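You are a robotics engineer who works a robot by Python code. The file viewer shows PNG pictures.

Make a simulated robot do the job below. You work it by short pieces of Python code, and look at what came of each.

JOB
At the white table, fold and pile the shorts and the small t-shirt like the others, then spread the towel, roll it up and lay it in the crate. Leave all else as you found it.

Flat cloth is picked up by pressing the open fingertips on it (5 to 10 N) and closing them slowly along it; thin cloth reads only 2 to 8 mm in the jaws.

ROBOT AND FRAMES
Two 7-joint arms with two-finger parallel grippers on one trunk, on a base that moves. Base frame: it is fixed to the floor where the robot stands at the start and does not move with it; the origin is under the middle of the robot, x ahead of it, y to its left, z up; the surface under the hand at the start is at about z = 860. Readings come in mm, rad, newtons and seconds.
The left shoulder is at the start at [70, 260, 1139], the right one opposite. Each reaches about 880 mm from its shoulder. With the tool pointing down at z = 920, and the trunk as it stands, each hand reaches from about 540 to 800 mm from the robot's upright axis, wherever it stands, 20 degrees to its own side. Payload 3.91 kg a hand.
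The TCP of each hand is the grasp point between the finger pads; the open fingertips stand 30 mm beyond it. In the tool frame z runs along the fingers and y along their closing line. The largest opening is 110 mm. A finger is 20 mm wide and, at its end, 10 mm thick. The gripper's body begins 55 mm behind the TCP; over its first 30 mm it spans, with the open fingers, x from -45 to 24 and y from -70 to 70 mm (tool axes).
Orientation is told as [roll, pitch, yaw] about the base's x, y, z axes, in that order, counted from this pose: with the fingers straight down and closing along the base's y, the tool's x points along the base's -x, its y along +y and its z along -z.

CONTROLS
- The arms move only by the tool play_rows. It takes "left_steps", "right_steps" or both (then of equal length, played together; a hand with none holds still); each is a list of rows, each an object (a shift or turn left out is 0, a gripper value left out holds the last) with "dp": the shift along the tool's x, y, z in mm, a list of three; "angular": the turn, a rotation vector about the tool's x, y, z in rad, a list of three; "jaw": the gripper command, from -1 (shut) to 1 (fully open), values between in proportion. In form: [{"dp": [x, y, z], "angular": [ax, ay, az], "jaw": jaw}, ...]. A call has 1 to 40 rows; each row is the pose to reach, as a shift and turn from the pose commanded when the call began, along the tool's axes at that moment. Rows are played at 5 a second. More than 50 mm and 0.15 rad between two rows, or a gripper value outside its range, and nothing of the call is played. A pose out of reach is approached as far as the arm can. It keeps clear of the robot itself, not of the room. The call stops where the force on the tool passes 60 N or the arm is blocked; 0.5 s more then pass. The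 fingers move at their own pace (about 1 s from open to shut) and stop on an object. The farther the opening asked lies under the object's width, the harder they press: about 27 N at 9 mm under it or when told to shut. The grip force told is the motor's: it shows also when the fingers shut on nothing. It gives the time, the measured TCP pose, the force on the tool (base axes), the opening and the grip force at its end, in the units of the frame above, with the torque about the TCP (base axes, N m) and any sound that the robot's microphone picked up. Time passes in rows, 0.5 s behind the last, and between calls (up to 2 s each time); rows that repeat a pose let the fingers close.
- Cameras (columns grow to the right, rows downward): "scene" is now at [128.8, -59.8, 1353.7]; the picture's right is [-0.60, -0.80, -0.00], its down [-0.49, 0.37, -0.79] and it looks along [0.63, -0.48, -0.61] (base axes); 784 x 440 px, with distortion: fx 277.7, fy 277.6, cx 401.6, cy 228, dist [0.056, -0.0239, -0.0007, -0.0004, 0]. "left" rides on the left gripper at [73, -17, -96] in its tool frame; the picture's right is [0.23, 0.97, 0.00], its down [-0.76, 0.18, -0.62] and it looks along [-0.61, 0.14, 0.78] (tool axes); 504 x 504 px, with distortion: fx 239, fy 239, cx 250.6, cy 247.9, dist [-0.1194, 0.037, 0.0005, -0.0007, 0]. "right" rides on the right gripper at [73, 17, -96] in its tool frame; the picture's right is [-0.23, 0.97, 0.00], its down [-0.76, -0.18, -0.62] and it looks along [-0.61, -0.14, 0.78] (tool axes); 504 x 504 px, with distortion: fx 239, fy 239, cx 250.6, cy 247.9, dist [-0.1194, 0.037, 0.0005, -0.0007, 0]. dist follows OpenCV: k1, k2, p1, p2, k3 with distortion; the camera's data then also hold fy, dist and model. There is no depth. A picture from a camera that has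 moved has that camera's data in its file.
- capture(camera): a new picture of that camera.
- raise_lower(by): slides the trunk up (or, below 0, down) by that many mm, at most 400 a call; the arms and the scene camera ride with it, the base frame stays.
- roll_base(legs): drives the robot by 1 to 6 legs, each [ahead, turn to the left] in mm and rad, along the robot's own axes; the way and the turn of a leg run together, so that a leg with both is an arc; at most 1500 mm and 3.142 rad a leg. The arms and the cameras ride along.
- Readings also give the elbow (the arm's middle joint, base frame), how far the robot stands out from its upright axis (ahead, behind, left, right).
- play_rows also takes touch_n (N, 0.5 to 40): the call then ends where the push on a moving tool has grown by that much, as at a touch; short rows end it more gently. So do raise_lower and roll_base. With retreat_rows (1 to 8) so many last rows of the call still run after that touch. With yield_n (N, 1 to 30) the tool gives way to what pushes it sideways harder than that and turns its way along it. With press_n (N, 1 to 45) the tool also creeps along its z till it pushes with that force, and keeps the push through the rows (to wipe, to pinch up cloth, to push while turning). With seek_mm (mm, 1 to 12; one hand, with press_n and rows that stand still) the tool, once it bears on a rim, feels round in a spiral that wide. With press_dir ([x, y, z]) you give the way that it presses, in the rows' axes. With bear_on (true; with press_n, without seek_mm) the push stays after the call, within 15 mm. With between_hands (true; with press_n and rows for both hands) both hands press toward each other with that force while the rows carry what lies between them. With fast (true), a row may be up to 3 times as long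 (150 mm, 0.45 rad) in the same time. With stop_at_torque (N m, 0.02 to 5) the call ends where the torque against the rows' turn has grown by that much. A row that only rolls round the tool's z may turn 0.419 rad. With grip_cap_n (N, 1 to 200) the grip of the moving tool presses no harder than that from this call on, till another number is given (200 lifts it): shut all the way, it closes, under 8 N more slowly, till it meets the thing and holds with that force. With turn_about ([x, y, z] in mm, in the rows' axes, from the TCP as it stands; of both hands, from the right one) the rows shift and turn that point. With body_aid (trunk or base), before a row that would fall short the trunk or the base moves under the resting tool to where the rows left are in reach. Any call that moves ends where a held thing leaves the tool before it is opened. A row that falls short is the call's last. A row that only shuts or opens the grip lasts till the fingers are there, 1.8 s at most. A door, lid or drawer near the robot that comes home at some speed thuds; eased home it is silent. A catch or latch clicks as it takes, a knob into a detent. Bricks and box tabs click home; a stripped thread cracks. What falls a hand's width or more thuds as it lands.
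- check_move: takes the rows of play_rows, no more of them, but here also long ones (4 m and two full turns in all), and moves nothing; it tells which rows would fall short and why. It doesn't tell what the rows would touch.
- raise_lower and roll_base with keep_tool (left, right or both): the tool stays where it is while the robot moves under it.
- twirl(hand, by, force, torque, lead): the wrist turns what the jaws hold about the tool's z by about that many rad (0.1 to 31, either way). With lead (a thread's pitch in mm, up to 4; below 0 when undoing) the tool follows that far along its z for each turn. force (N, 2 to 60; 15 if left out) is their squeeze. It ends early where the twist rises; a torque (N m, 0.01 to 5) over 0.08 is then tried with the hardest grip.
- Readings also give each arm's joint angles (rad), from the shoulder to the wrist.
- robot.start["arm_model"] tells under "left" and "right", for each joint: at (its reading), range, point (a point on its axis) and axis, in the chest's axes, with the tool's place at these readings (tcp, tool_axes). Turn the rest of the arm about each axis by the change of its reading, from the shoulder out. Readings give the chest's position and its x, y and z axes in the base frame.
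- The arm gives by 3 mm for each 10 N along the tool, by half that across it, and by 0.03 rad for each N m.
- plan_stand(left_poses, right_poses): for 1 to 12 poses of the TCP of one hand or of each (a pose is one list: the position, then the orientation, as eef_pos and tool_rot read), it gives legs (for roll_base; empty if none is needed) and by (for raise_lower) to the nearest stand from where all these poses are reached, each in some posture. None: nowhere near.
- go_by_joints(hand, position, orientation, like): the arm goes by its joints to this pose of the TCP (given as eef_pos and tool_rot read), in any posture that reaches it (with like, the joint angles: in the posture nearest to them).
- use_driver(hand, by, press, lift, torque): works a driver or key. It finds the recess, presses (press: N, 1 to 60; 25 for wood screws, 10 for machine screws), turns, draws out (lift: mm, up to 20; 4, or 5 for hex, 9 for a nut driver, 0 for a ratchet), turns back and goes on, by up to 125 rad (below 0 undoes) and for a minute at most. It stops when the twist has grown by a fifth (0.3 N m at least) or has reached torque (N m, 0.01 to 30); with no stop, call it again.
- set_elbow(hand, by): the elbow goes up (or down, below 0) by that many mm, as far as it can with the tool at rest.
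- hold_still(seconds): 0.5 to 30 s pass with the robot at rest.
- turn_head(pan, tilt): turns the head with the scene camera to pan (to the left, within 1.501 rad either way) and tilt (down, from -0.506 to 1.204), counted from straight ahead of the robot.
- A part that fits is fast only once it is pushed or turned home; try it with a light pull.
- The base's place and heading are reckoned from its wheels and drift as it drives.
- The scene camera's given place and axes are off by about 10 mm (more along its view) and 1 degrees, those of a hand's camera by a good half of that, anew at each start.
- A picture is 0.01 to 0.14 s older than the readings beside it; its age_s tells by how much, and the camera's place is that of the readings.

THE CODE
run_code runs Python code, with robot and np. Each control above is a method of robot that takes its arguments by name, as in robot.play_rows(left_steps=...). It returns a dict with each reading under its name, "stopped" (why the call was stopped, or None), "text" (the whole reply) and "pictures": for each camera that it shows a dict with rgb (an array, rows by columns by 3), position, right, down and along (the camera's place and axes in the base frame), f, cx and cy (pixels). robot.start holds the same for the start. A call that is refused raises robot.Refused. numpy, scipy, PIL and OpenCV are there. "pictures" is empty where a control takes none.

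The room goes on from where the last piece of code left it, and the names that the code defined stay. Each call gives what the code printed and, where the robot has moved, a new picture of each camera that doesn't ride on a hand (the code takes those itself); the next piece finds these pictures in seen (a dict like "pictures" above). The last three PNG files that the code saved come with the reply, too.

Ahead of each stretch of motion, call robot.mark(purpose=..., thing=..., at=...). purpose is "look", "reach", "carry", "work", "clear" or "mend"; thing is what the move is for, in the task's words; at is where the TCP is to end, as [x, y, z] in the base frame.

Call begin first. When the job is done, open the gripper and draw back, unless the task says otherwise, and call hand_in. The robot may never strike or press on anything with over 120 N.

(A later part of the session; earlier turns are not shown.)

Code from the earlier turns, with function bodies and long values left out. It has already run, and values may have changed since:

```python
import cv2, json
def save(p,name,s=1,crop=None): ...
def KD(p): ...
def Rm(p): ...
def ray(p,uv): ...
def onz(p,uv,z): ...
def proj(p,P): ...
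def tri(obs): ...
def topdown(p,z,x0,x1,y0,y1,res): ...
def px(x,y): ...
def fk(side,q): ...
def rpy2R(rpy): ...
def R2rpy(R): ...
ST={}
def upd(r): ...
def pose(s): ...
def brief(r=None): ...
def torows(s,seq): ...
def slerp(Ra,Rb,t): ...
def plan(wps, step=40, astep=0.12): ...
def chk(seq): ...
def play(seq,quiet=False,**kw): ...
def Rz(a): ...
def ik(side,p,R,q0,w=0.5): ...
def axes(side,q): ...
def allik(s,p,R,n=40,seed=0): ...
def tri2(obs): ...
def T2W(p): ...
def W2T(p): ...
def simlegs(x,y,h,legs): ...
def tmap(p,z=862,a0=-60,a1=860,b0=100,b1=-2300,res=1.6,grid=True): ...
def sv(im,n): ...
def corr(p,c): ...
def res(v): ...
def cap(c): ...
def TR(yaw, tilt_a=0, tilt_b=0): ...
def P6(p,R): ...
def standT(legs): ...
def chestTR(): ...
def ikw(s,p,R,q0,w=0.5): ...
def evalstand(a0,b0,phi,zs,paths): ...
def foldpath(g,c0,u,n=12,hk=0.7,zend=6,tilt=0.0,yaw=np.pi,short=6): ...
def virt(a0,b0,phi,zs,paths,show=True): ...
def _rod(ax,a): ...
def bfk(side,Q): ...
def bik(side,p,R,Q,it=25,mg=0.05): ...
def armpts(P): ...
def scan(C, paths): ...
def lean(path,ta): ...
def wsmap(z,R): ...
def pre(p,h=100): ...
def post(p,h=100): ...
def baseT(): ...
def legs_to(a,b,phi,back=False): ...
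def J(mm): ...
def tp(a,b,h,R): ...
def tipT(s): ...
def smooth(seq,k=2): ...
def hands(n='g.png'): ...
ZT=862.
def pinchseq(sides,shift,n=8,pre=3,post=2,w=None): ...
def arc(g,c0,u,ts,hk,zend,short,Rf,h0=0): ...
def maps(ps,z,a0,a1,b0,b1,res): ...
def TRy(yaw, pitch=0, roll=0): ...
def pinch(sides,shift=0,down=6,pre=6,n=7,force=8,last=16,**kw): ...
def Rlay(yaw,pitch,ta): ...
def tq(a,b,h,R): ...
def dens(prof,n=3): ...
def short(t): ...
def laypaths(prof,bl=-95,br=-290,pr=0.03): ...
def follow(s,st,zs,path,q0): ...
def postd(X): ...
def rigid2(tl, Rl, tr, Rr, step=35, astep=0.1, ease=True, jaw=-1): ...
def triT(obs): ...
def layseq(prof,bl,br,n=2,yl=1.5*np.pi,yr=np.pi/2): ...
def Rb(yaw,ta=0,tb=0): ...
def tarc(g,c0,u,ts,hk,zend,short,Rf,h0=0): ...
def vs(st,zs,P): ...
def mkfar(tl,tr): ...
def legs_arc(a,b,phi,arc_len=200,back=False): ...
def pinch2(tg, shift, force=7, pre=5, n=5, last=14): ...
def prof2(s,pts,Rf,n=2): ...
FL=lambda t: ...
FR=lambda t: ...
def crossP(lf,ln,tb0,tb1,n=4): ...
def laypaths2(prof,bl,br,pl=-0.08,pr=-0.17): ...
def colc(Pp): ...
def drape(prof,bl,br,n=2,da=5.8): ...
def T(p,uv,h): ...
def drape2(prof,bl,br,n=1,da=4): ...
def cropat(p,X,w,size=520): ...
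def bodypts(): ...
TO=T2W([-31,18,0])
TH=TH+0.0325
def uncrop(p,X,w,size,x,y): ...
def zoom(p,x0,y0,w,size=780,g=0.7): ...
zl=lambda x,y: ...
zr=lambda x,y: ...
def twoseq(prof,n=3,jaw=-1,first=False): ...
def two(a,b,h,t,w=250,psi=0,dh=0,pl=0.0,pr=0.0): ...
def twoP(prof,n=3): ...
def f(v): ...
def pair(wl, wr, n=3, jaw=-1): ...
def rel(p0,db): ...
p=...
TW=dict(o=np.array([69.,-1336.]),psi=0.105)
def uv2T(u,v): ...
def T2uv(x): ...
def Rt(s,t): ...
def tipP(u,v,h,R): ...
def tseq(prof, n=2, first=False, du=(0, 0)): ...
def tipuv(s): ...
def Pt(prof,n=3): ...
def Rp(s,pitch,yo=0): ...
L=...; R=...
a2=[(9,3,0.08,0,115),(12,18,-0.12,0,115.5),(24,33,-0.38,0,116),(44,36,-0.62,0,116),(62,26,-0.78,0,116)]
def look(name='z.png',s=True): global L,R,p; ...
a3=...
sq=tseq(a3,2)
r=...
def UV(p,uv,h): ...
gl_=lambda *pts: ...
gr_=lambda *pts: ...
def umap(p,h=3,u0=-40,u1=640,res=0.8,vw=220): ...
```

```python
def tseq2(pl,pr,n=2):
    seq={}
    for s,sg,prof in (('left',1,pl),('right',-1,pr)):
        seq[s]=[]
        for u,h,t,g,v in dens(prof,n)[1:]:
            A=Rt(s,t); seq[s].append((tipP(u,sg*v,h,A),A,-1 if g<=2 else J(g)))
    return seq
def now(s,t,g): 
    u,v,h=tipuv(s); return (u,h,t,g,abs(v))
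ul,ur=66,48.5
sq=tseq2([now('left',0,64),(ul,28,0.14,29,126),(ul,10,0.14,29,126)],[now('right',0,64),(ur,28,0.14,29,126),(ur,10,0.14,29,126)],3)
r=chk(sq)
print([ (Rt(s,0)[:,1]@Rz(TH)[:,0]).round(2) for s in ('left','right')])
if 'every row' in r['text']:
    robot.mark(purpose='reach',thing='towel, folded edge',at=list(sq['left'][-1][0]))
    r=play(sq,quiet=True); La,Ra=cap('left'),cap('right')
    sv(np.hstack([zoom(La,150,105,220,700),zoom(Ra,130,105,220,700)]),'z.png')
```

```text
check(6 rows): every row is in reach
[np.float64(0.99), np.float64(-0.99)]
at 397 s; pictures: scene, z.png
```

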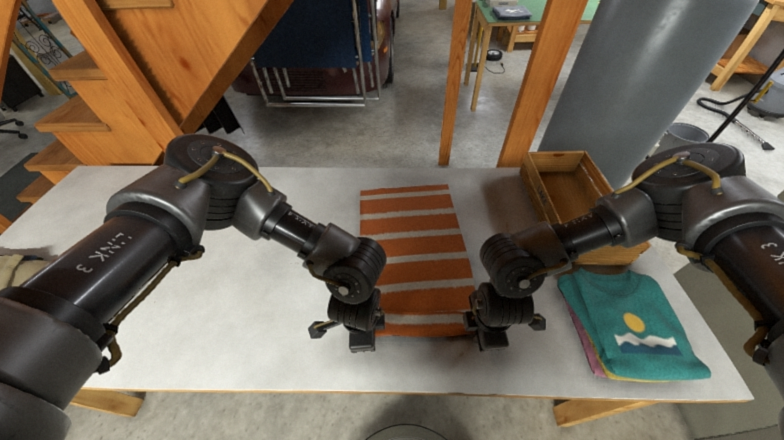

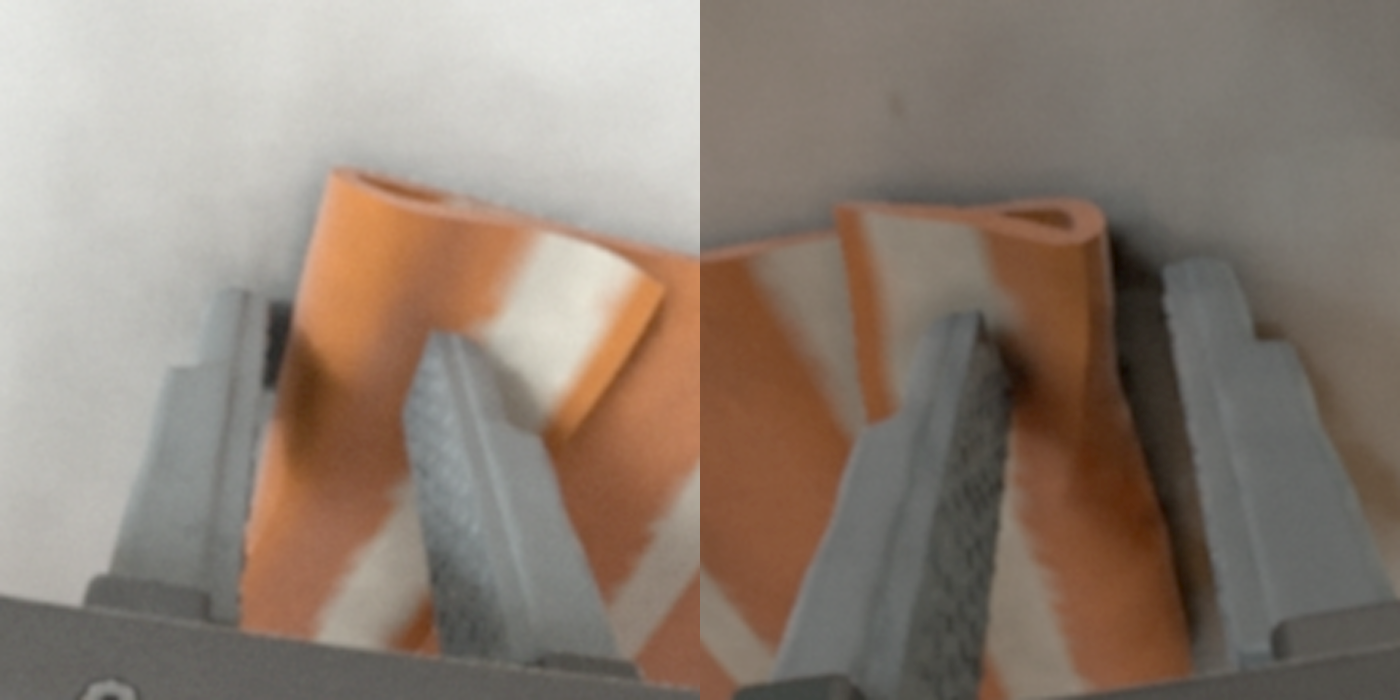

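```python
r=pinch2({'left':(*uv2T(ul,126),6),'right':(*uv2T(ur+2,-126),6)},{'left':1,'right':-1},force=4,pre=1,n=3,last=14)
print(tipuv('left'),tipuv('right'))
La,Ra=cap('left'),cap('right')
sv(np.hstack([zoom(La,150,105,220,600),zoom(Ra,130,105,220,600)]),'y.png')
if min(ST['left_finger_gap'],ST['right_finger_gap'])>3:
    ul0,ur0=tipuv('left')[0],tipuv('right')[0]
    sq=tseq2([(ul0,5,0.14,0,126),(ul0+2,18,-0.1,0,126.5),(ul0+11,28,-0.38,0,127),(100,28,-0.6,0,127),(110,21,-0.7,0,127)],
             [(ur0,5,0.14,0,126),(ur0+2,18,-0.1,0,126.5),(ur0+13,28,-0.38,0,127),(88,28,-0.6,0,127),(100,21,-0.7,0,127)],3)
    r=chk(sq)
    if 'every row' in r['text']:
        robot.mark(purpose='work',thing='towel, roll it up',at=list(sq['left'][-1][0]))
        r=play(sq); TW['u']=100; look()
```

```text
left [978.1, -1505.1, 897.2] [0.141, 0.007, -0.74] F [-0.6, -0.4, 3.5] gap 6.8 gf 7.2 elb [890.0, -1341.0, 1283.0] q [1.421, 0.094, -2.176, 1.906, -1.07, -0.468, 1.868]
right [1153.7, -1686.8, 896.8] [-0.143, 0.0, 2.405] F [-1.0, -1.0, 3.3] gap 7.5 gf 6.9 elb [1309.0, -1820.0, 1276.0] q [1.393, 0.349, -2.145, 1.995, -1.028, -0.546, 1.491]
t 398.6 base [747.4, -1839.9, 0.742] out [510.0, 280.0, 350.0, 440.0] chest [748.3, -1840.5, 1357.0]
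>> left joints allow a turn about the tool's z of: [4.887, -1.222]
>> right joints allow a turn about the tool's z of: [1.571, -4.538]
[ 77.9 126.9   5.4] [  61.8 -125.5    5.1]
check(12 rows): every row is in reach
left [1016.0, -1463.7, 905.0] [-0.7, 0.0, -0.74] F [-0.6, -0.1, 0.3] gap 5.7 gf 4.2 elb [927.0, -1393.0, 1263.0] q [1.375, -0.082, -2.332, 0.909, -1.175, 0.904, 1.059]
right [1197.1, -1641.1, 904.7] [0.703, 0.002, 2.4] F [-0.3, 0.1, -0.4] gap 6.2 gf 3.4 elb [1208.0, -1699.0, 1260.0] q [1.374, -0.087, -2.477, 0.822, -1.278, 0.958, 0.737]
t 401.4 base [747.5, -1839.9, 0.742] out [650.0, 280.0, 320.0, 320.0] chest [749.0, -1839.8, 1356.8]
>> left joints allow a turn about the tool's z of: [4.363, -2.094]
>> right joints allow a turn about the tool's z of: [2.443, -3.84]
at 401 s; pictures: scene, y.png, z.png
```

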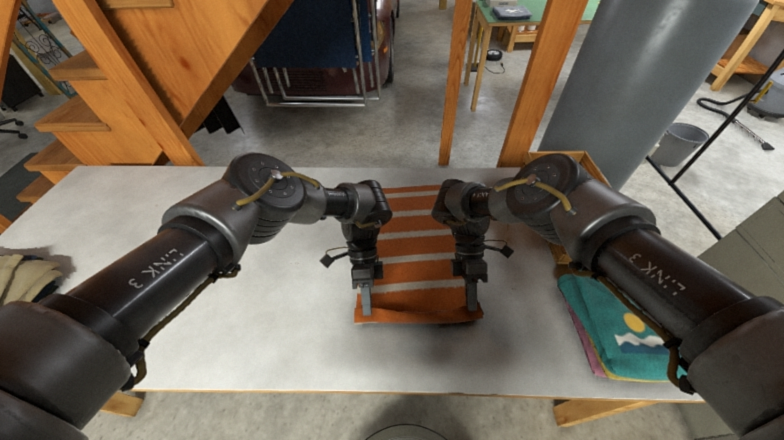

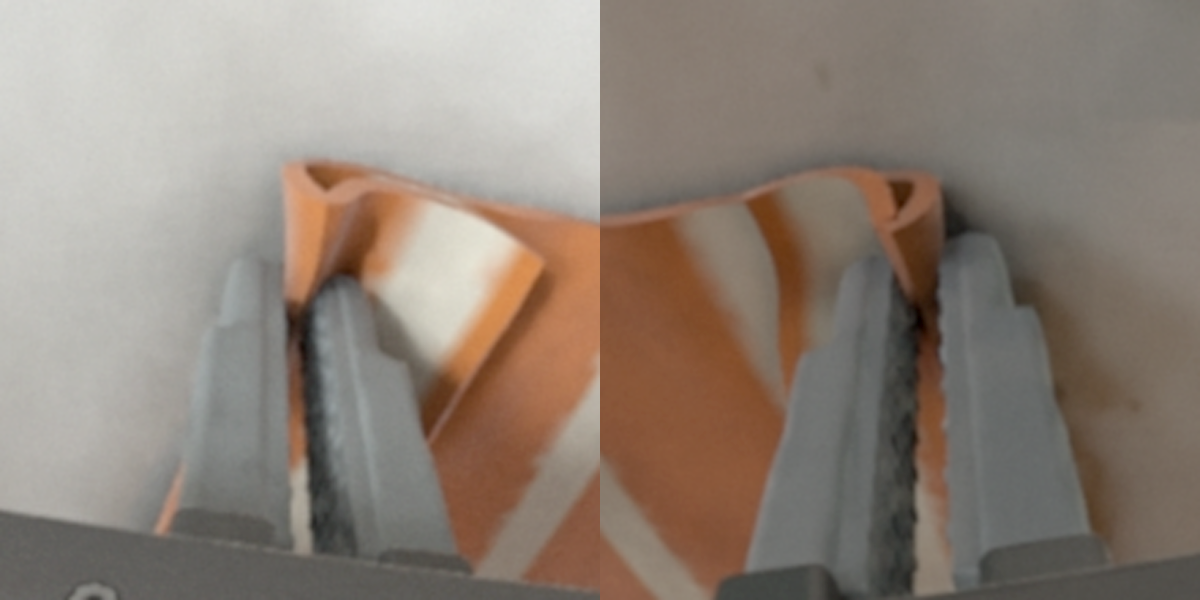

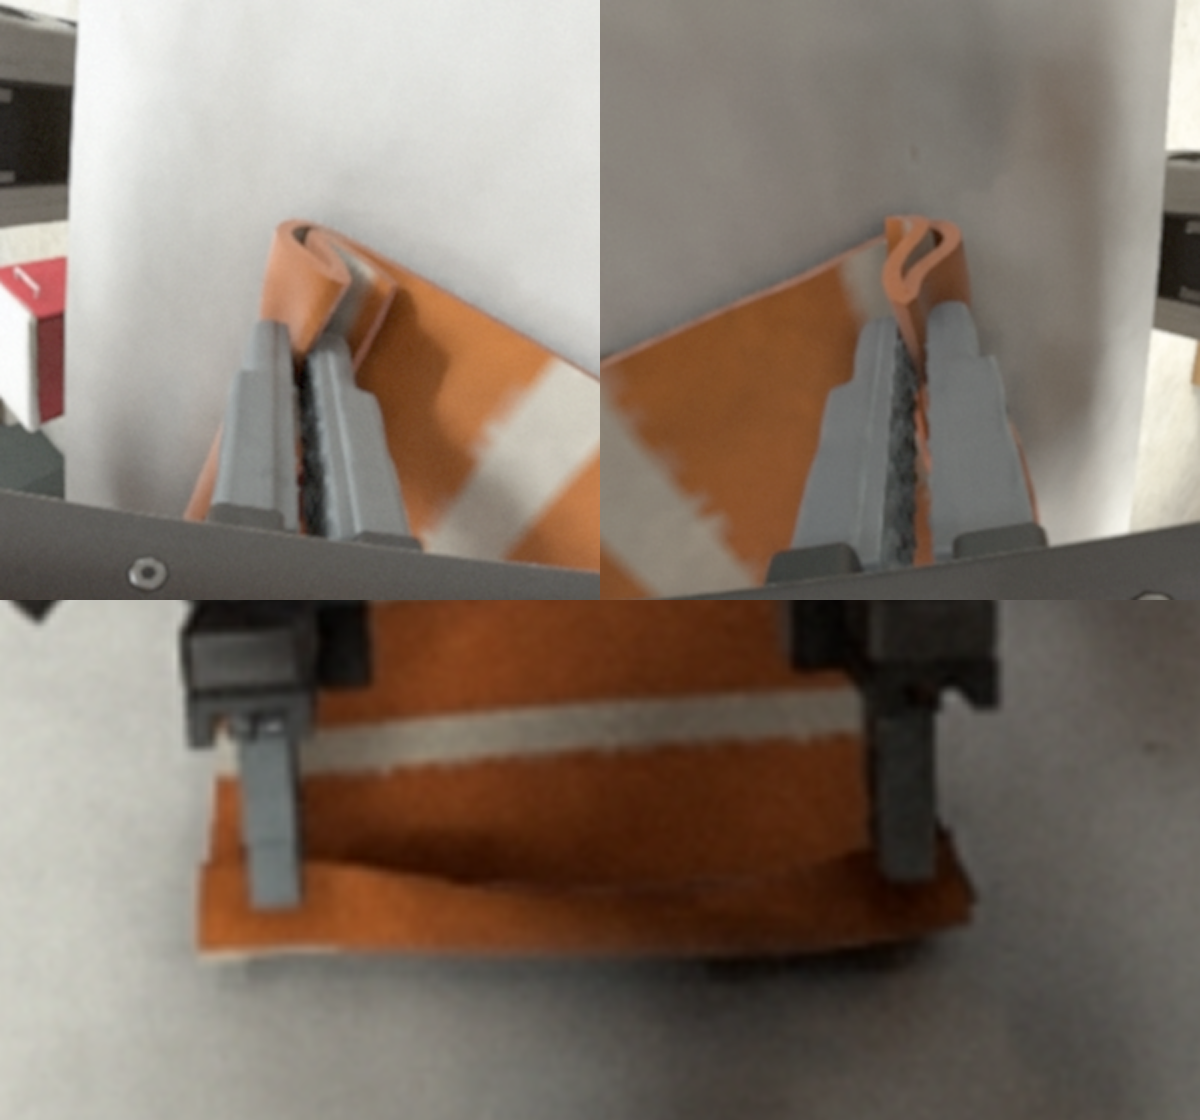

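```python
def fin(u,v,u2):
    return [(u,21,-0.7,0,v),(u+4,20,-0.7,0,v+2),(u+7,18,-0.68,0,v+2),(u+7,19,-0.65,12,v+2),(u+12,21,-0.55,16,v+2),(u+24,20,-0.38,16,v+1),(u+38,19,-0.25,16,v),(u+42,32,-0.15,16,v),(u+30,50,-0.05,40,v-2),(u2,50,0.05,60,v-4)]
sq=tseq2(fin(110,127,118),fin(100,127,110),2); r=chk(sq)
if 'every row' in r['text']:
    robot.mark(purpose='work',thing='towel, roll it up',at=list(sq['left'][-1][0]))
    r=play(sq); TW['u']=110; look()
```

```text
check(18 rows): every row is in reach
left [1010.3, -1475.5, 941.9] [0.051, -0.003, -0.742] F [-0.2, -0.2, 0.2] gap 59.8 gf 0.1 elb [878.0, -1321.0, 1323.0] q [1.52, 0.159, -2.086, 1.833, -1.079, -0.229, 1.726]
right [1186.6, -1648.1, 941.9] [-0.052, -0.004, 2.405] F [-0.3, -0.5, 0.2] gap 60.1 gf 0.1 elb [1314.0, -1813.0, 1320.0] q [1.51, 0.347, -2.068, 1.876, -1.075, -0.257, 1.401]
t 405.6 base [747.5, -1839.9, 0.742] out [510.0, 280.0, 360.0, 440.0] chest [749.1, -1839.9, 1356.7]
>> left joints allow a turn about the tool's z of: [4.887, -1.396]
>> right joints allow a turn about the tool's z of: [1.571, -4.538]
at 406 s; pictures: scene, z.png
```

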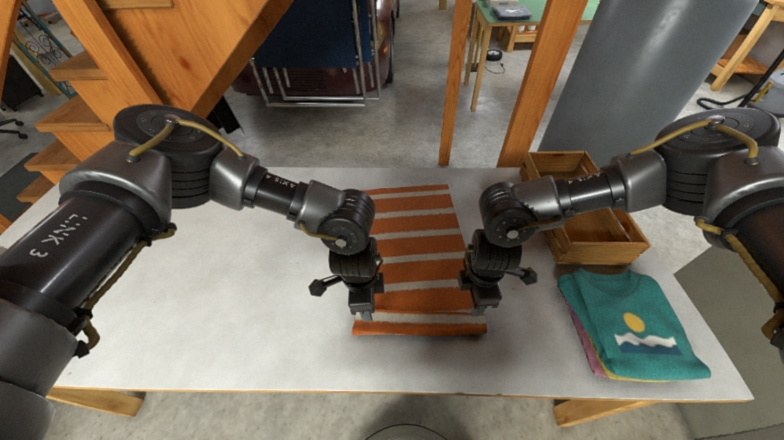

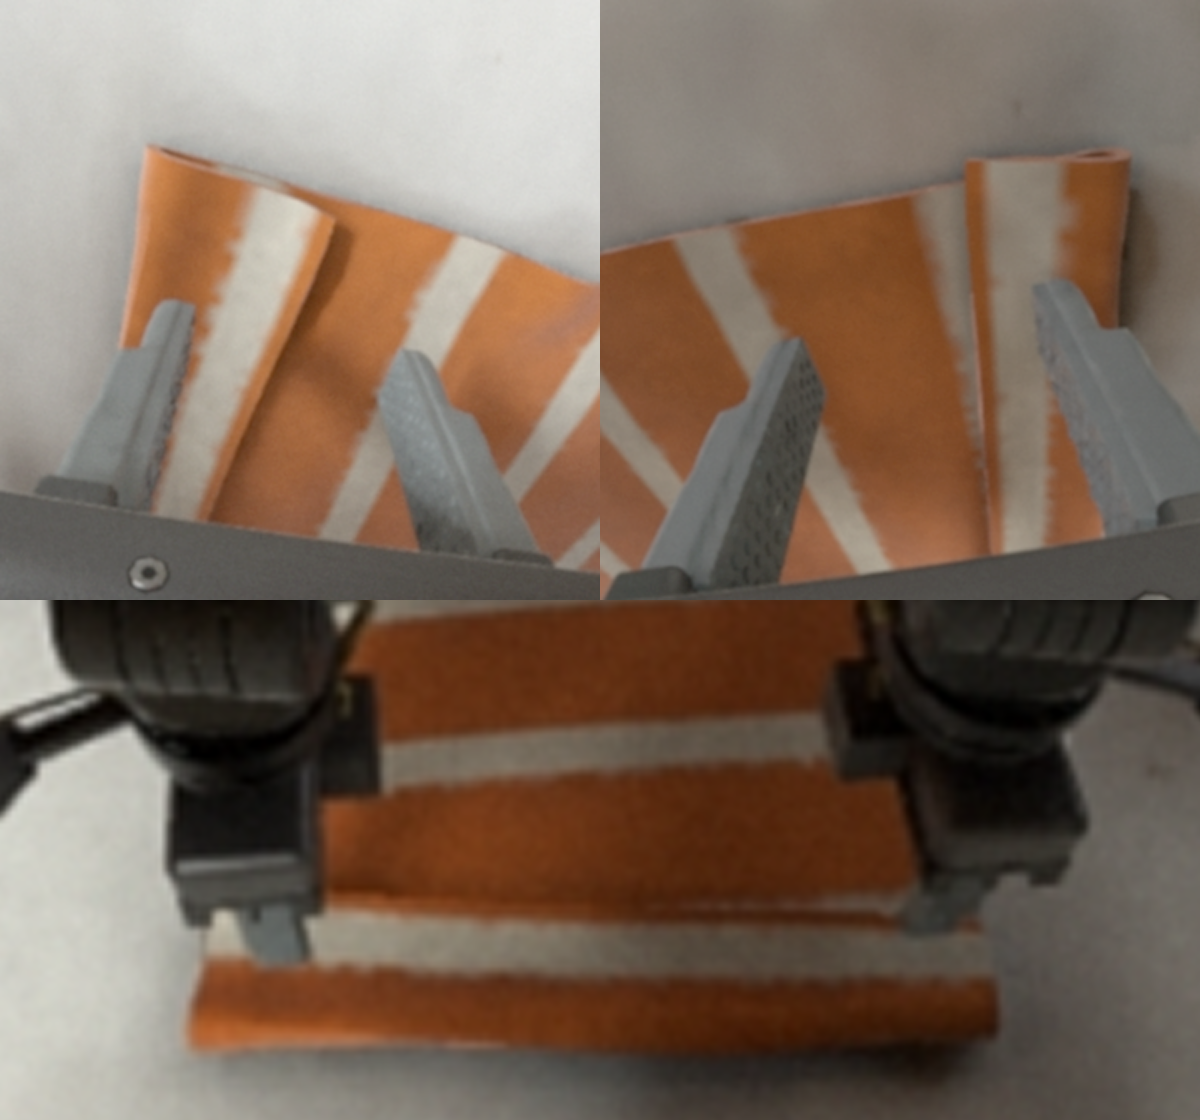

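```python
print('L fold',UV(L,gl_((148,146),(139,230),(124,335)),6),'hem',UV(L,gl_((334,218),(295,305),(250,410),(212,512)),7))
print('R fold',UV(R,gr_((1130,152),(1124,230),(1117,320)),6),'hem',UV(R,gr_((966,160),(970,280),(980,420),(988,550)),7))
print('L stripe3',UV(L,gl_((460,236),(400,335),(322,530)),3),'R stripe3',UV(R,gr_((738,226),(780,325),(890,562)),3))
sv(umap(p,6,0,300,0.45),'m.png')
```

```text
L fold [[68.0, 164.0], [67.0, 135.0], [63.0, 90.0]] hem [[135.0, 154.0], [129.0, 117.0], [122.0, 62.0], [114.0, -14.0]]
R fold [[36.0, -151.0], [38.0, -127.0], [41.0, -92.0]] hem [[87.0, -159.0], [93.0, -119.0], [100.0, -54.0], [110.0, 44.0]]
L stripe3 [[185.0, 158.0], [178.0, 111.0], [182.0, -24.0]] R stripe3 [[170.0, -156.0], [171.0, -115.0], [172.0, 52.0]]
at 406 s; pictures: m.png
```

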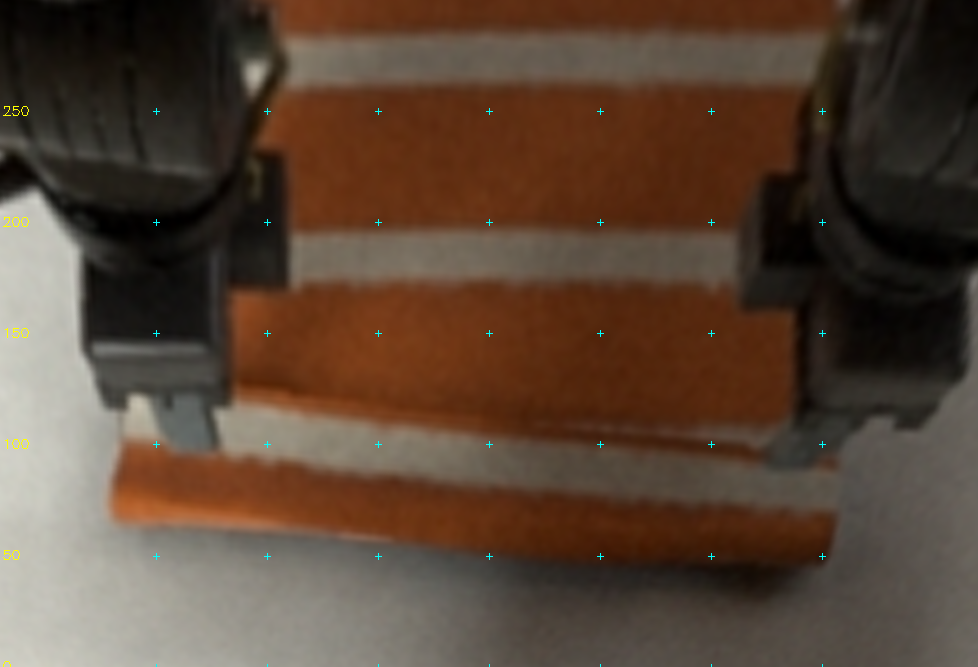

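```python
ul,ur=71,47
sq=tseq2([now('left',0.05,60),(ul+12,40,0.1,40,124),(ul,24,0.14,29,124),(ul,10,0.14,29,124)],[now('right',0.05,60),(ur+14,40,0.1,40,124),(ur,24,0.14,29,124),(ur,10,0.14,29,124)],2)
r=chk(sq)
robot.mark(purpose='reach',thing='towel, folded edge',at=list(sq['left'][-1][0]))
r=play(sq,quiet=True)
r=pinch2({'left':(*uv2T(ul,124),6),'right':(*uv2T(ur,-124),6)},{'left':1,'right':-1},force=4,pre=1,n=3,last=14)
print(tipuv('left'),tipuv('right'))
if min(ST['left_finger_gap'],ST['right_finger_gap'])>3:
    ul0,ur0=tipuv('left')[0],tipuv('right')[0]
    sq=tseq2([(ul0,5,0.14,0,124),(ul0+3,22,-0.1,0,125),(ul0+17,34,-0.35,0,126),(120,30,-0.52,0,126),(137,16,-0.58,0,126)],
             [(ur0,5,0.14,0,124),(ur0+4,24,-0.1,0,125),(ur0+23,38,-0.35,0,126),(108,33,-0.52,0,126),(130,16,-0.58,0,126)],3)
    r=chk(sq)
    if 'every row' in r['text']:
        robot.mark(purpose='work',thing='towel, roll it up',at=list(sq['left'][-1][0]))
        r=play(sq); TW['u']=120; look()
```

```text
check(6 rows): every row is in reach
left [983.9, -1503.3, 896.8] [0.14, -0.002, -0.735] F [-0.8, -0.9, 2.9] gap 7.3 gf 6.0 elb [889.0, -1340.0, 1282.0] q [1.417, 0.101, -2.164, 1.887, -1.066, -0.461, 1.847]
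right [1150.1, -1687.9, 897.3] [-0.14, 0.003, 2.405] F [-1.4, -1.4, 3.7] gap 7.7 gf 9.1 elb [1307.0, -1816.0, 1276.0] q [1.393, 0.339, -2.147, 2.002, -1.038, -0.548, 1.513]
t 408.9 base [747.4, -1839.9, 0.742] out [510.0, 280.0, 350.0, 430.0] chest [748.5, -1840.2, 1357.2]
>> left joints allow a turn about the tool's z of: [4.887, -1.222]
>> right joints allow a turn about the tool's z of: [1.571, -4.538]
[ 83.1 123.6   5.1] [  58.5 -123.6    5.6]
check(12 rows): every row is in reach
left [1032.2, -1446.2, 901.7] [-0.581, 0.003, -0.74] F [0.3, -0.4, 0.6] gap 6.2 gf 3.3 elb [924.0, -1387.0, 1268.0] q [1.386, -0.061, -2.283, 0.915, -1.159, 0.777, 1.079]
right [1215.1, -1621.4, 901.8] [0.583, -0.004, 2.4] F [-0.4, 0.6, -0.6] gap 5.3 gf 2.9 elb [1217.0, -1705.0, 1263.0] q [1.377, -0.054, -2.374, 0.806, -1.269, 0.812, 0.744]
t 411.7 base [747.5, -1839.9, 0.742] out [660.0, 280.0, 320.0, 320.0] chest [749.0, -1839.8, 1357.3]
>> left joints allow a turn about the tool's z of: [4.363, -2.094]
>> right joints allow a turn about the tool's z of: [2.443, -4.014]
at 412 s; pictures: scene, z.png
```

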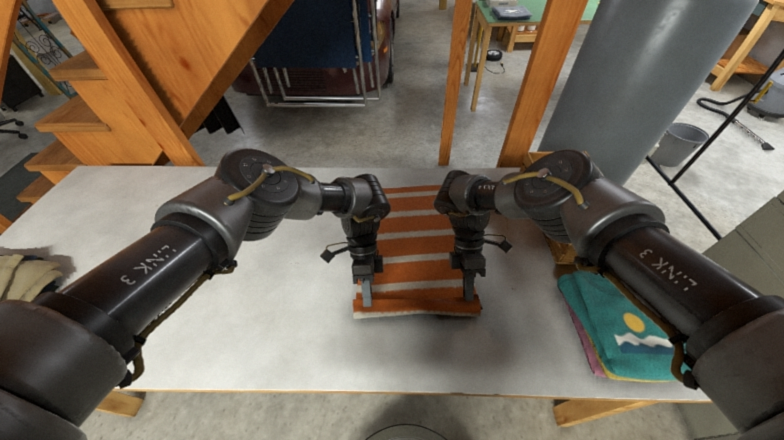

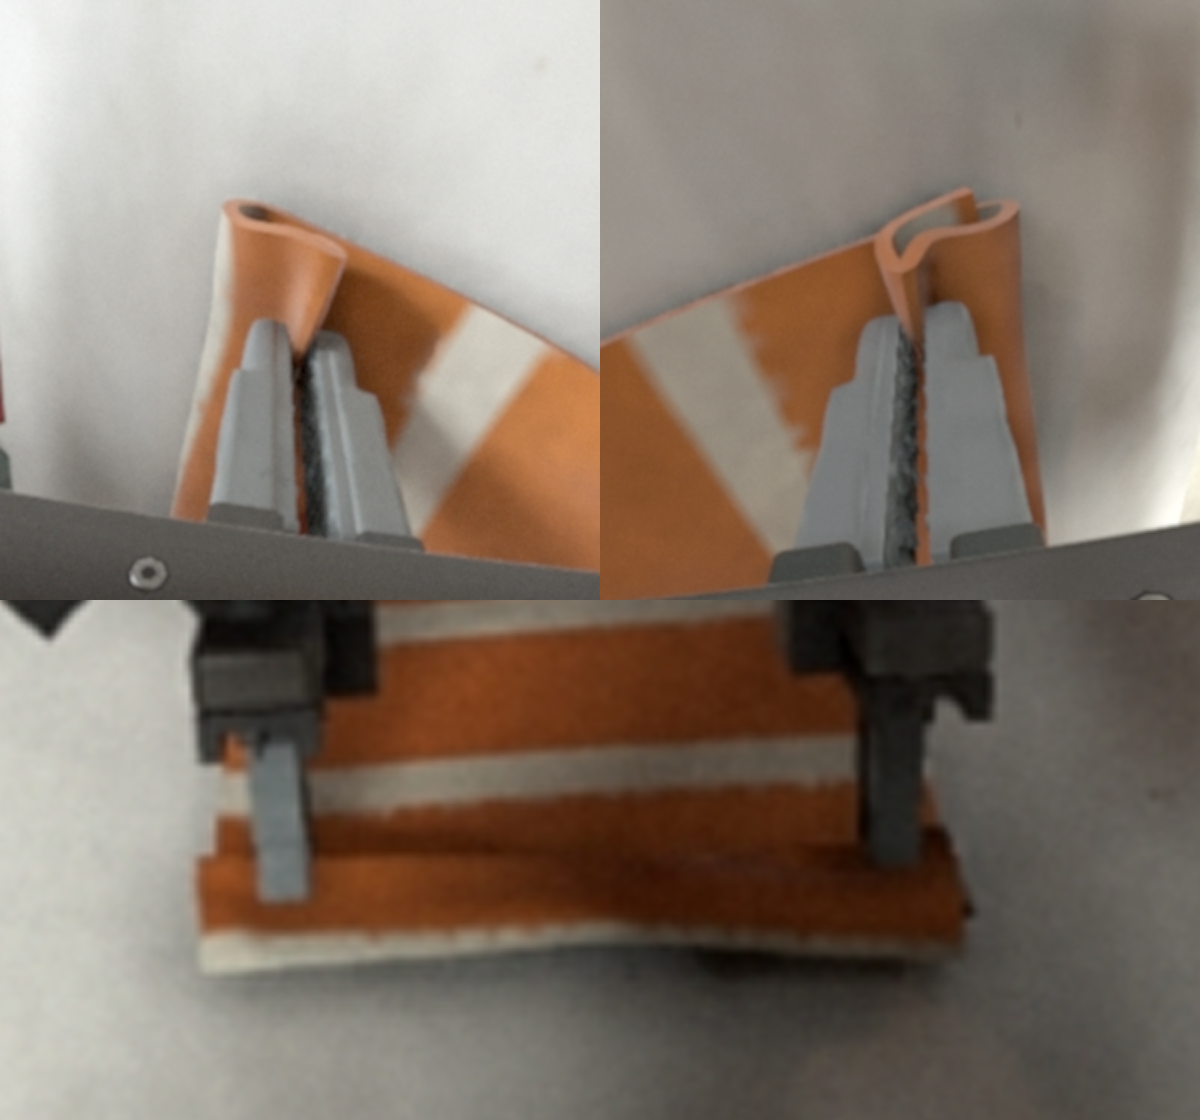

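```python
def fin(u,v,u2):
    return [(u,16,-0.58,0,v),(u+3,15,-0.45,0,v),(u+9,15,-0.3,16,v),(u+17,14,-0.12,28,v),(u+24,14,-0.05,32,v),(u+27,17,0,34,v),(u+20,36,0.03,40,v-2),(u2,50,0.05,50,v-2)]
sq=tseq2(fin(137,126,130),fin(130,126,122),2); r=chk(sq)
if 'every row' in r['text']:
    robot.mark(purpose='work',thing='towel, roll it up',at=list(sq['left'][-1][0]))
    r=play(sq); TW['u']=120; look()
```

```text
check(14 rows): every row is in reach
left [1018.2, -1465.9, 941.8] [0.047, -0.003, -0.74] F [-0.1, -0.2, -0.2] gap 50.2 gf 0.1 elb [877.0, -1320.0, 1324.0] q [1.518, 0.164, -2.086, 1.787, -1.07, -0.206, 1.682]
right [1195.2, -1638.6, 941.5] [-0.049, 0.009, 2.402] F [0.0, -0.5, -0.2] gap 50.4 gf 0.2 elb [1311.0, -1809.0, 1320.0] q [1.504, 0.333, -2.061, 1.822, -1.084, -0.234, 1.372]
t 415.2 base [747.5, -1839.9, 0.742] out [520.0, 280.0, 360.0, 430.0] chest [749.5, -1839.3, 1358.7]
>> left joints allow a turn about the tool's z of: [4.887, -1.396]
>> right joints allow a turn about the tool's z of: [1.745, -4.538]
at 415 s; pictures: scene, z.png
```

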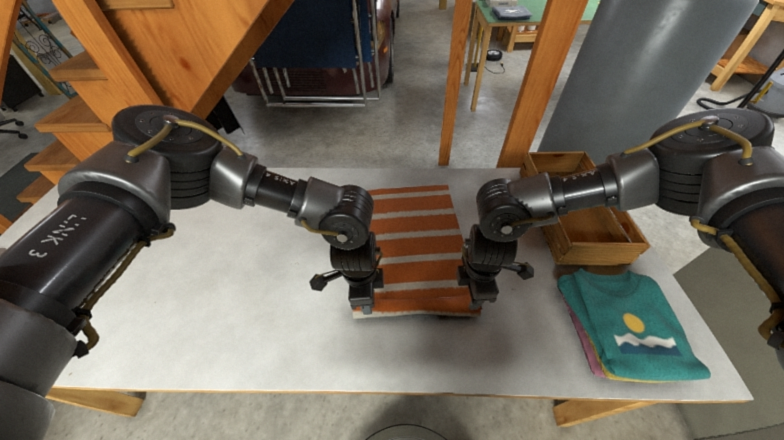

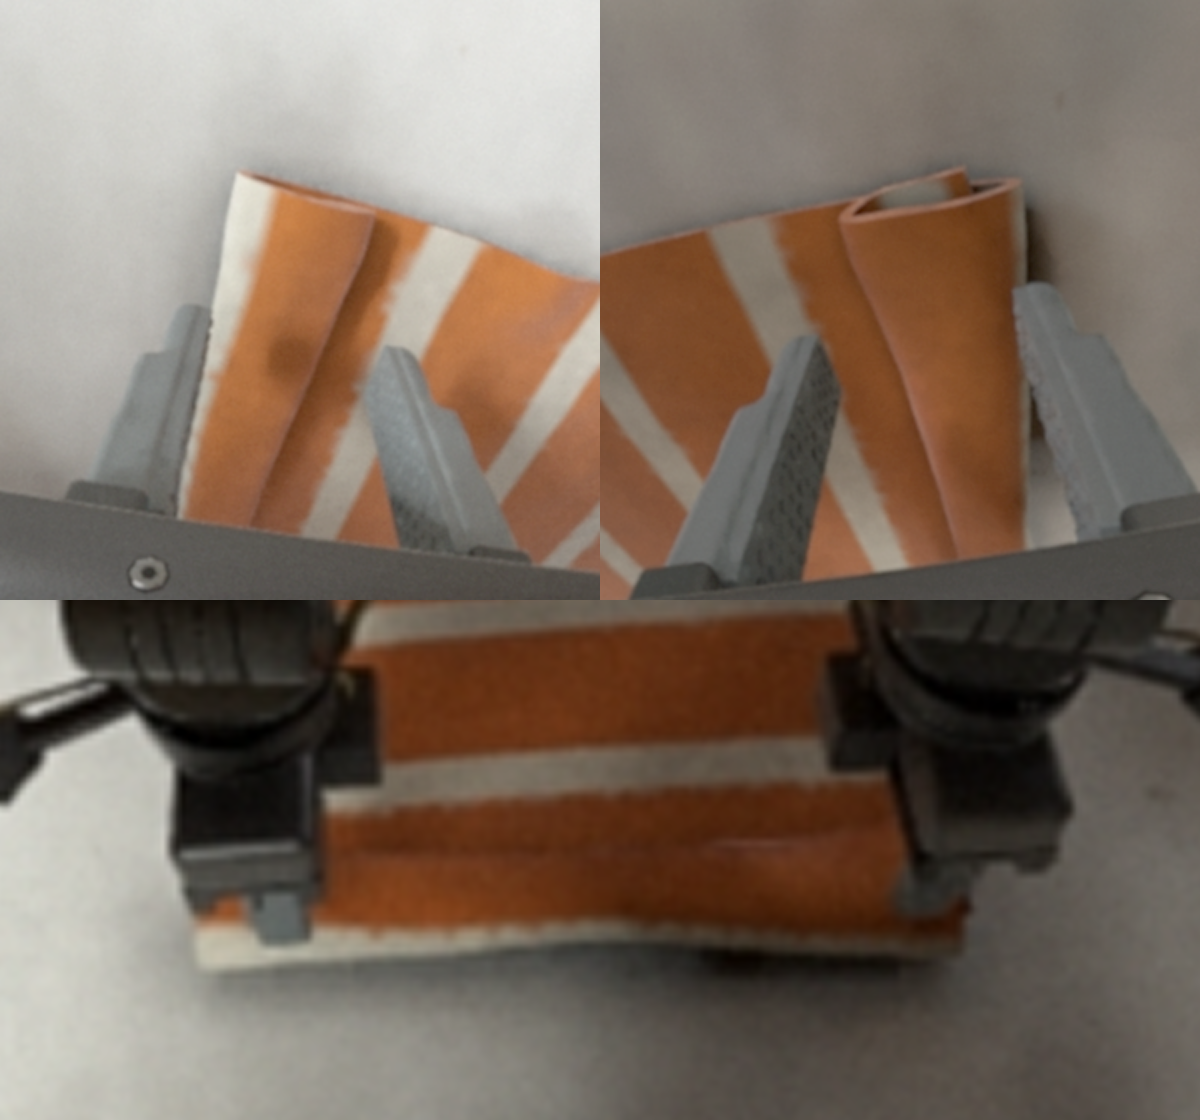

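```python
print('L near',UV(L,gl_((238,172),(224,250),(210,340),(182,505)),10),'far',UV(L,gl_((374,213),(345,290),(300,400),(255,518)),11))
print('R near',UV(R,gr_((1021,182),(1026,260),(1026,400),(1025,540)),10),'far',UV(R,gr_((842,218),(872,310),(915,420),(957,552)),11))
print('L stripe3',UV(L,gl_((430,228),(375,345),(302,525)),3),'R stripe3',UV(R,gr_((772,217),(810,320),(905,560)),3))
for t in (-0.5,-0.4,-0.3): print(t,short(robot.check_move(**{s+'_steps':torows(s,q) for s,q in tseq([(130,40,0,30,124),(120,8,0.14,30,124),(150,45,-0.3,30,126),(192,20,t,30,126)],4).items()})['text']))
sv(umap(p,10,40,300,0.45),'m.png')
```

```text
L near [[110.0, 163.0], [110.0, 135.0], [110.0, 97.0], [109.0, -7.0]] far [[159.0, 160.0], [158.0, 130.0], [154.0, 75.0], [150.0, -9.0]]
R near [[84.0, -150.0], [85.0, -125.0], [92.0, -65.0], [102.0, 30.0]] far [[142.0, -152.0], [142.0, -118.0], [140.0, -64.0], [140.0, 33.0]]
L stripe3 [[184.0, 158.0], [181.0, 105.0], [181.0, -21.0]] R stripe3 [[168.0, -157.0], [170.0, -116.0], [175.0, 47.0]]
-0.5 right hand would fall short: row 12 (row 12: joint 3 at its end ; short by 7.0 mm and 0.017 rad)
-0.4 every row is in reach
-0.3 every row is in reach
at 415 s; pictures: scene, m.png
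```

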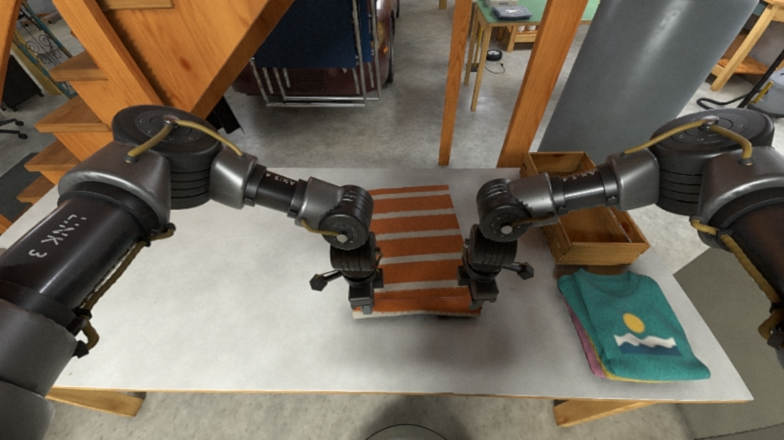

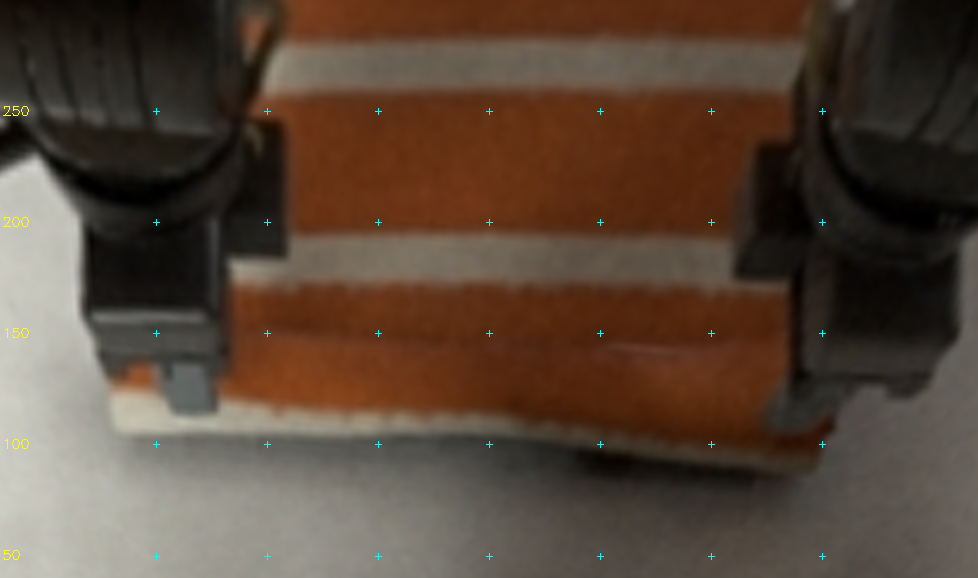

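```python
def flip(nl,nr,tl,tr,hp=7,hk=42,he=19,tend=-0.4,v=124,B=25,mg=7,last=16,force=4,tin=0.14,sp=1.5,do_look=True):
    g0=B+mg; ul=nl-mg+g0/2; ur=nr-mg+g0/2
    def app(s,u):
        u0,h0,_,_,v0=now(s,0,0); t0=float(np.arcsin((Rz(-TH)@pose(s)[1][:,2])[0])); gg=ST[s+'_finger_gap']
        return [(u0,h0,t0,gg,v0),(u+0.25*(u0-u),max(h0-8,hp+26),0.5*(t0+tin),g0,v),(u,hp+16,tin,g0,v),(u,hp+4,tin,g0,v)]
    sq=tseq2(app('left',ul),app('right',ur),2)
    def car(u0,ut): return [(u0,hp,tin,0,v),(u0+3,hp+0.5*(hk-hp),tin+0.3*(tend-tin),0,v+sp/2),(u0+0.3*(ut-u0),hk,tin+0.65*(tend-tin),0,v+sp),(u0+0.7*(ut-u0),hk-3,tin+0.92*(tend-tin),0,v+sp),(ut,he,tend,0,v+sp)]
    s2=tseq2(car(nl+B-5,tl),car(nr+B-5,tr),3)
    if 'every row' not in chk({s:sq[s]+s2[s] for s in sq})['text']: return
    robot.mark(purpose='reach',thing='towel roll, near edge',at=list(sq['left'][-1][0]))
    play(sq,quiet=True)
    pinch2({'left':(*uv2T(ul,v),hp),'right':(*uv2T(ur,-v),hp)},{'left':1,'right':-1},force=force,pre=1,n=3,last=last)
    print(tipuv('left'),tipuv('right'))
    La,Ra=cap('left'),cap('right'); sv(np.hstack([zoom(La,130,85,240,600),zoom(Ra,130,85,240,600)]),'y.png')
    if min(ST['left_finger_gap'],ST['right_finger_gap'])<3.5: print('missed'); return
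    s2=tseq2(car(tipuv('left')[0],tl),car(tipuv('right')[0],tr),3)
    robot.mark(purpose='work',thing='towel, roll it up',at=list(s2['left'][-1][0]))
    play(s2); TW['u']=(tl+tr)/2-15
    if do_look: look()
flip(108,88,193,193)
```

```text
check(18 rows): every row is in reach
left [1014.4, -1468.7, 903.2] [0.14, 0.0, -0.74] F [-1.3, -0.7, 6.5] gap 9.2 gf 25.6 elb [879.0, -1329.0, 1291.0] q [1.433, 0.141, -2.128, 1.763, -1.042, -0.375, 1.684]
right [1184.5, -1649.6, 899.7] [-0.143, -0.005, 2.402] F [-2.0, -0.6, 3.1] gap 8.6 gf 6.4 elb [1310.0, -1819.0, 1281.0] q [1.398, 0.351, -2.087, 1.841, -1.011, -0.442, 1.351]
t 418.9 base [747.5, -1839.9, 0.742] out [510.0, 280.0, 360.0, 440.0] chest [748.2, -1840.6, 1358.6]
>> left joints allow a turn about the tool's z of: [4.887, -1.396]
>> right joints allow a turn about the tool's z of: [1.745, -4.538]
[129.2 124.4  11.5] [ 110.1 -123.     8. ]
left [1068.0, -1408.0, 906.9] [-0.401, 0.002, -0.733] F [0.4, -1.2, 0.7] gap 6.4 gf 18.0 elb [926.0, -1387.0, 1277.0] q [1.403, -0.063, -2.246, 0.836, -1.147, 0.646, 1.051]
right [1253.6, -1577.7, 907.6] [0.407, -0.003, 2.405] F [-1.6, 0.9, 0.5] gap 7.3 gf 3.8 elb [1203.0, -1694.0, 1264.0] q [1.375, -0.101, -2.377, 0.625, -1.236, 0.761, 0.686]
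t 421.8 base [747.5, -1839.9, 0.742] out [690.0, 280.0, 320.0, 320.0] chest [748.9, -1839.8, 1358.7]
>> left joints allow a turn about the tool's z of: [4.363, -2.269]
>> right joints allow a turn about the tool's z of: [2.618, -4.014]
at 422 s; pictures: scene, y.png, z.png
```

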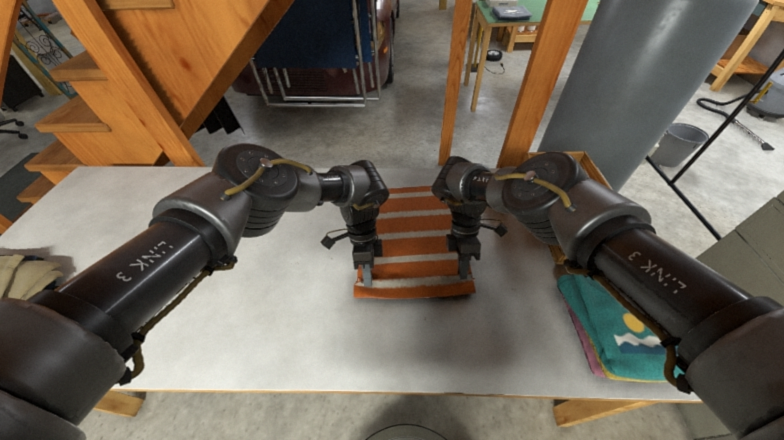

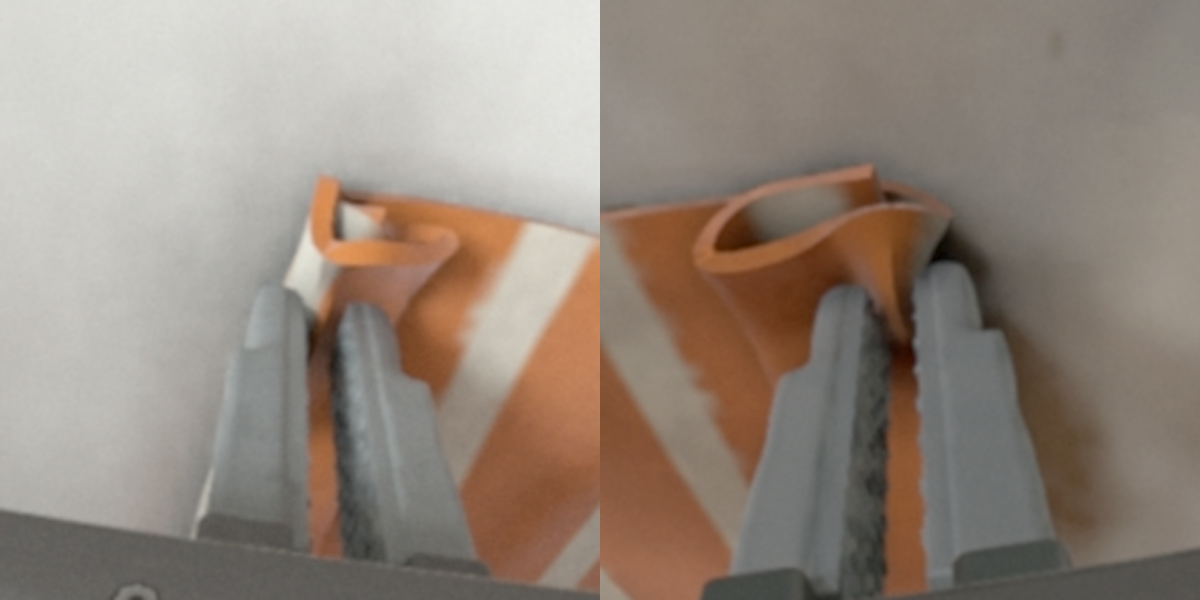

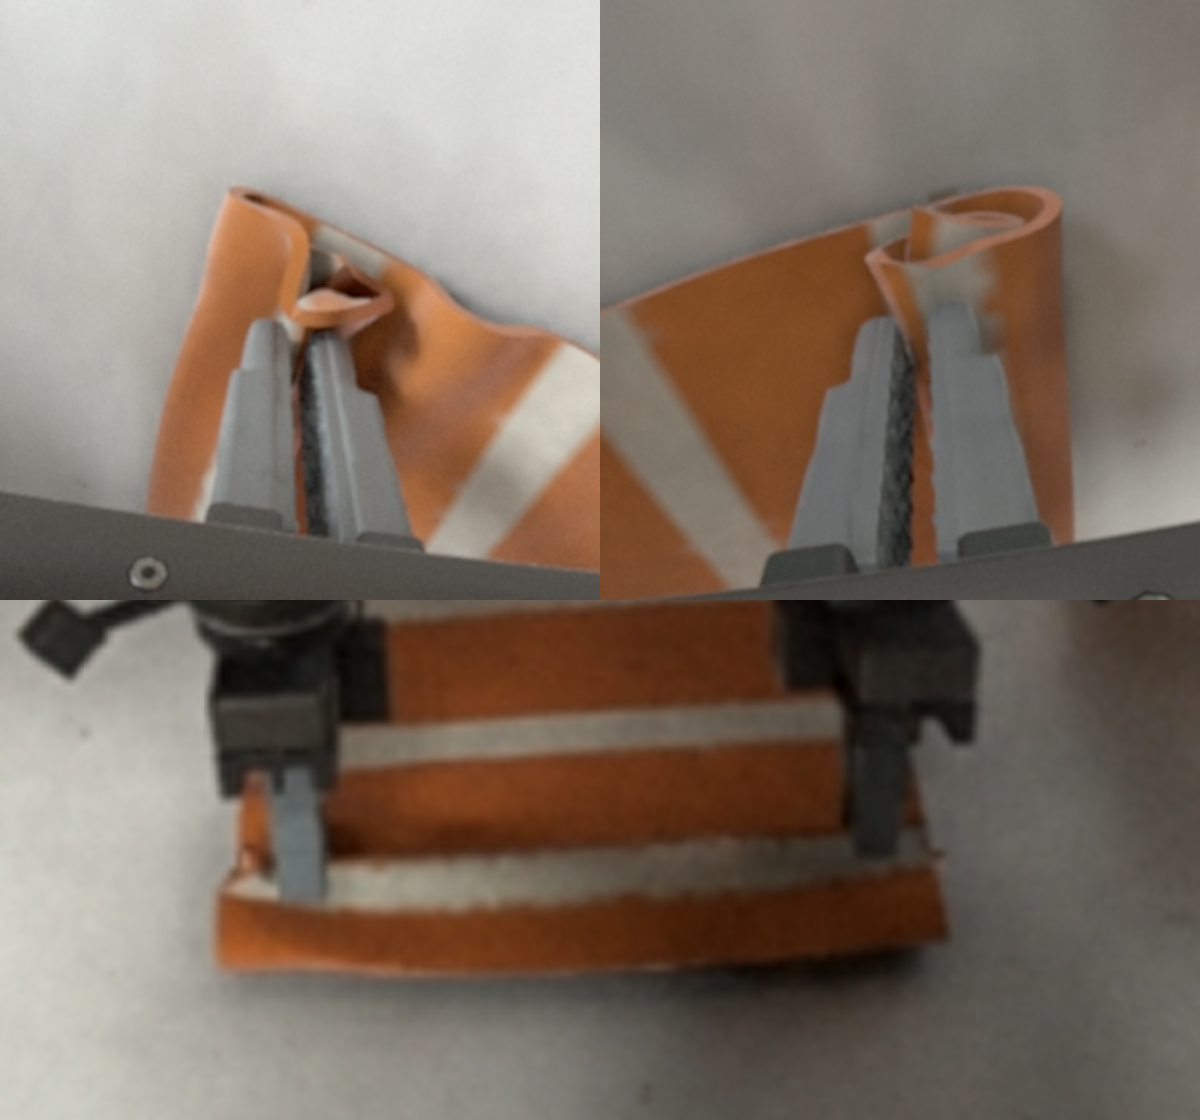

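```python
sv(np.hstack([zoom(L,200,120,180,780,0.6),zoom(R,190,110,180,780,0.6)]),'z.png')
sv((255*(umap(p,14,100,320,0.35,190)/255.)**0.7).astype('uint8'),'m.png')
```

```text
at 422 s; pictures: z.png, m.png
```

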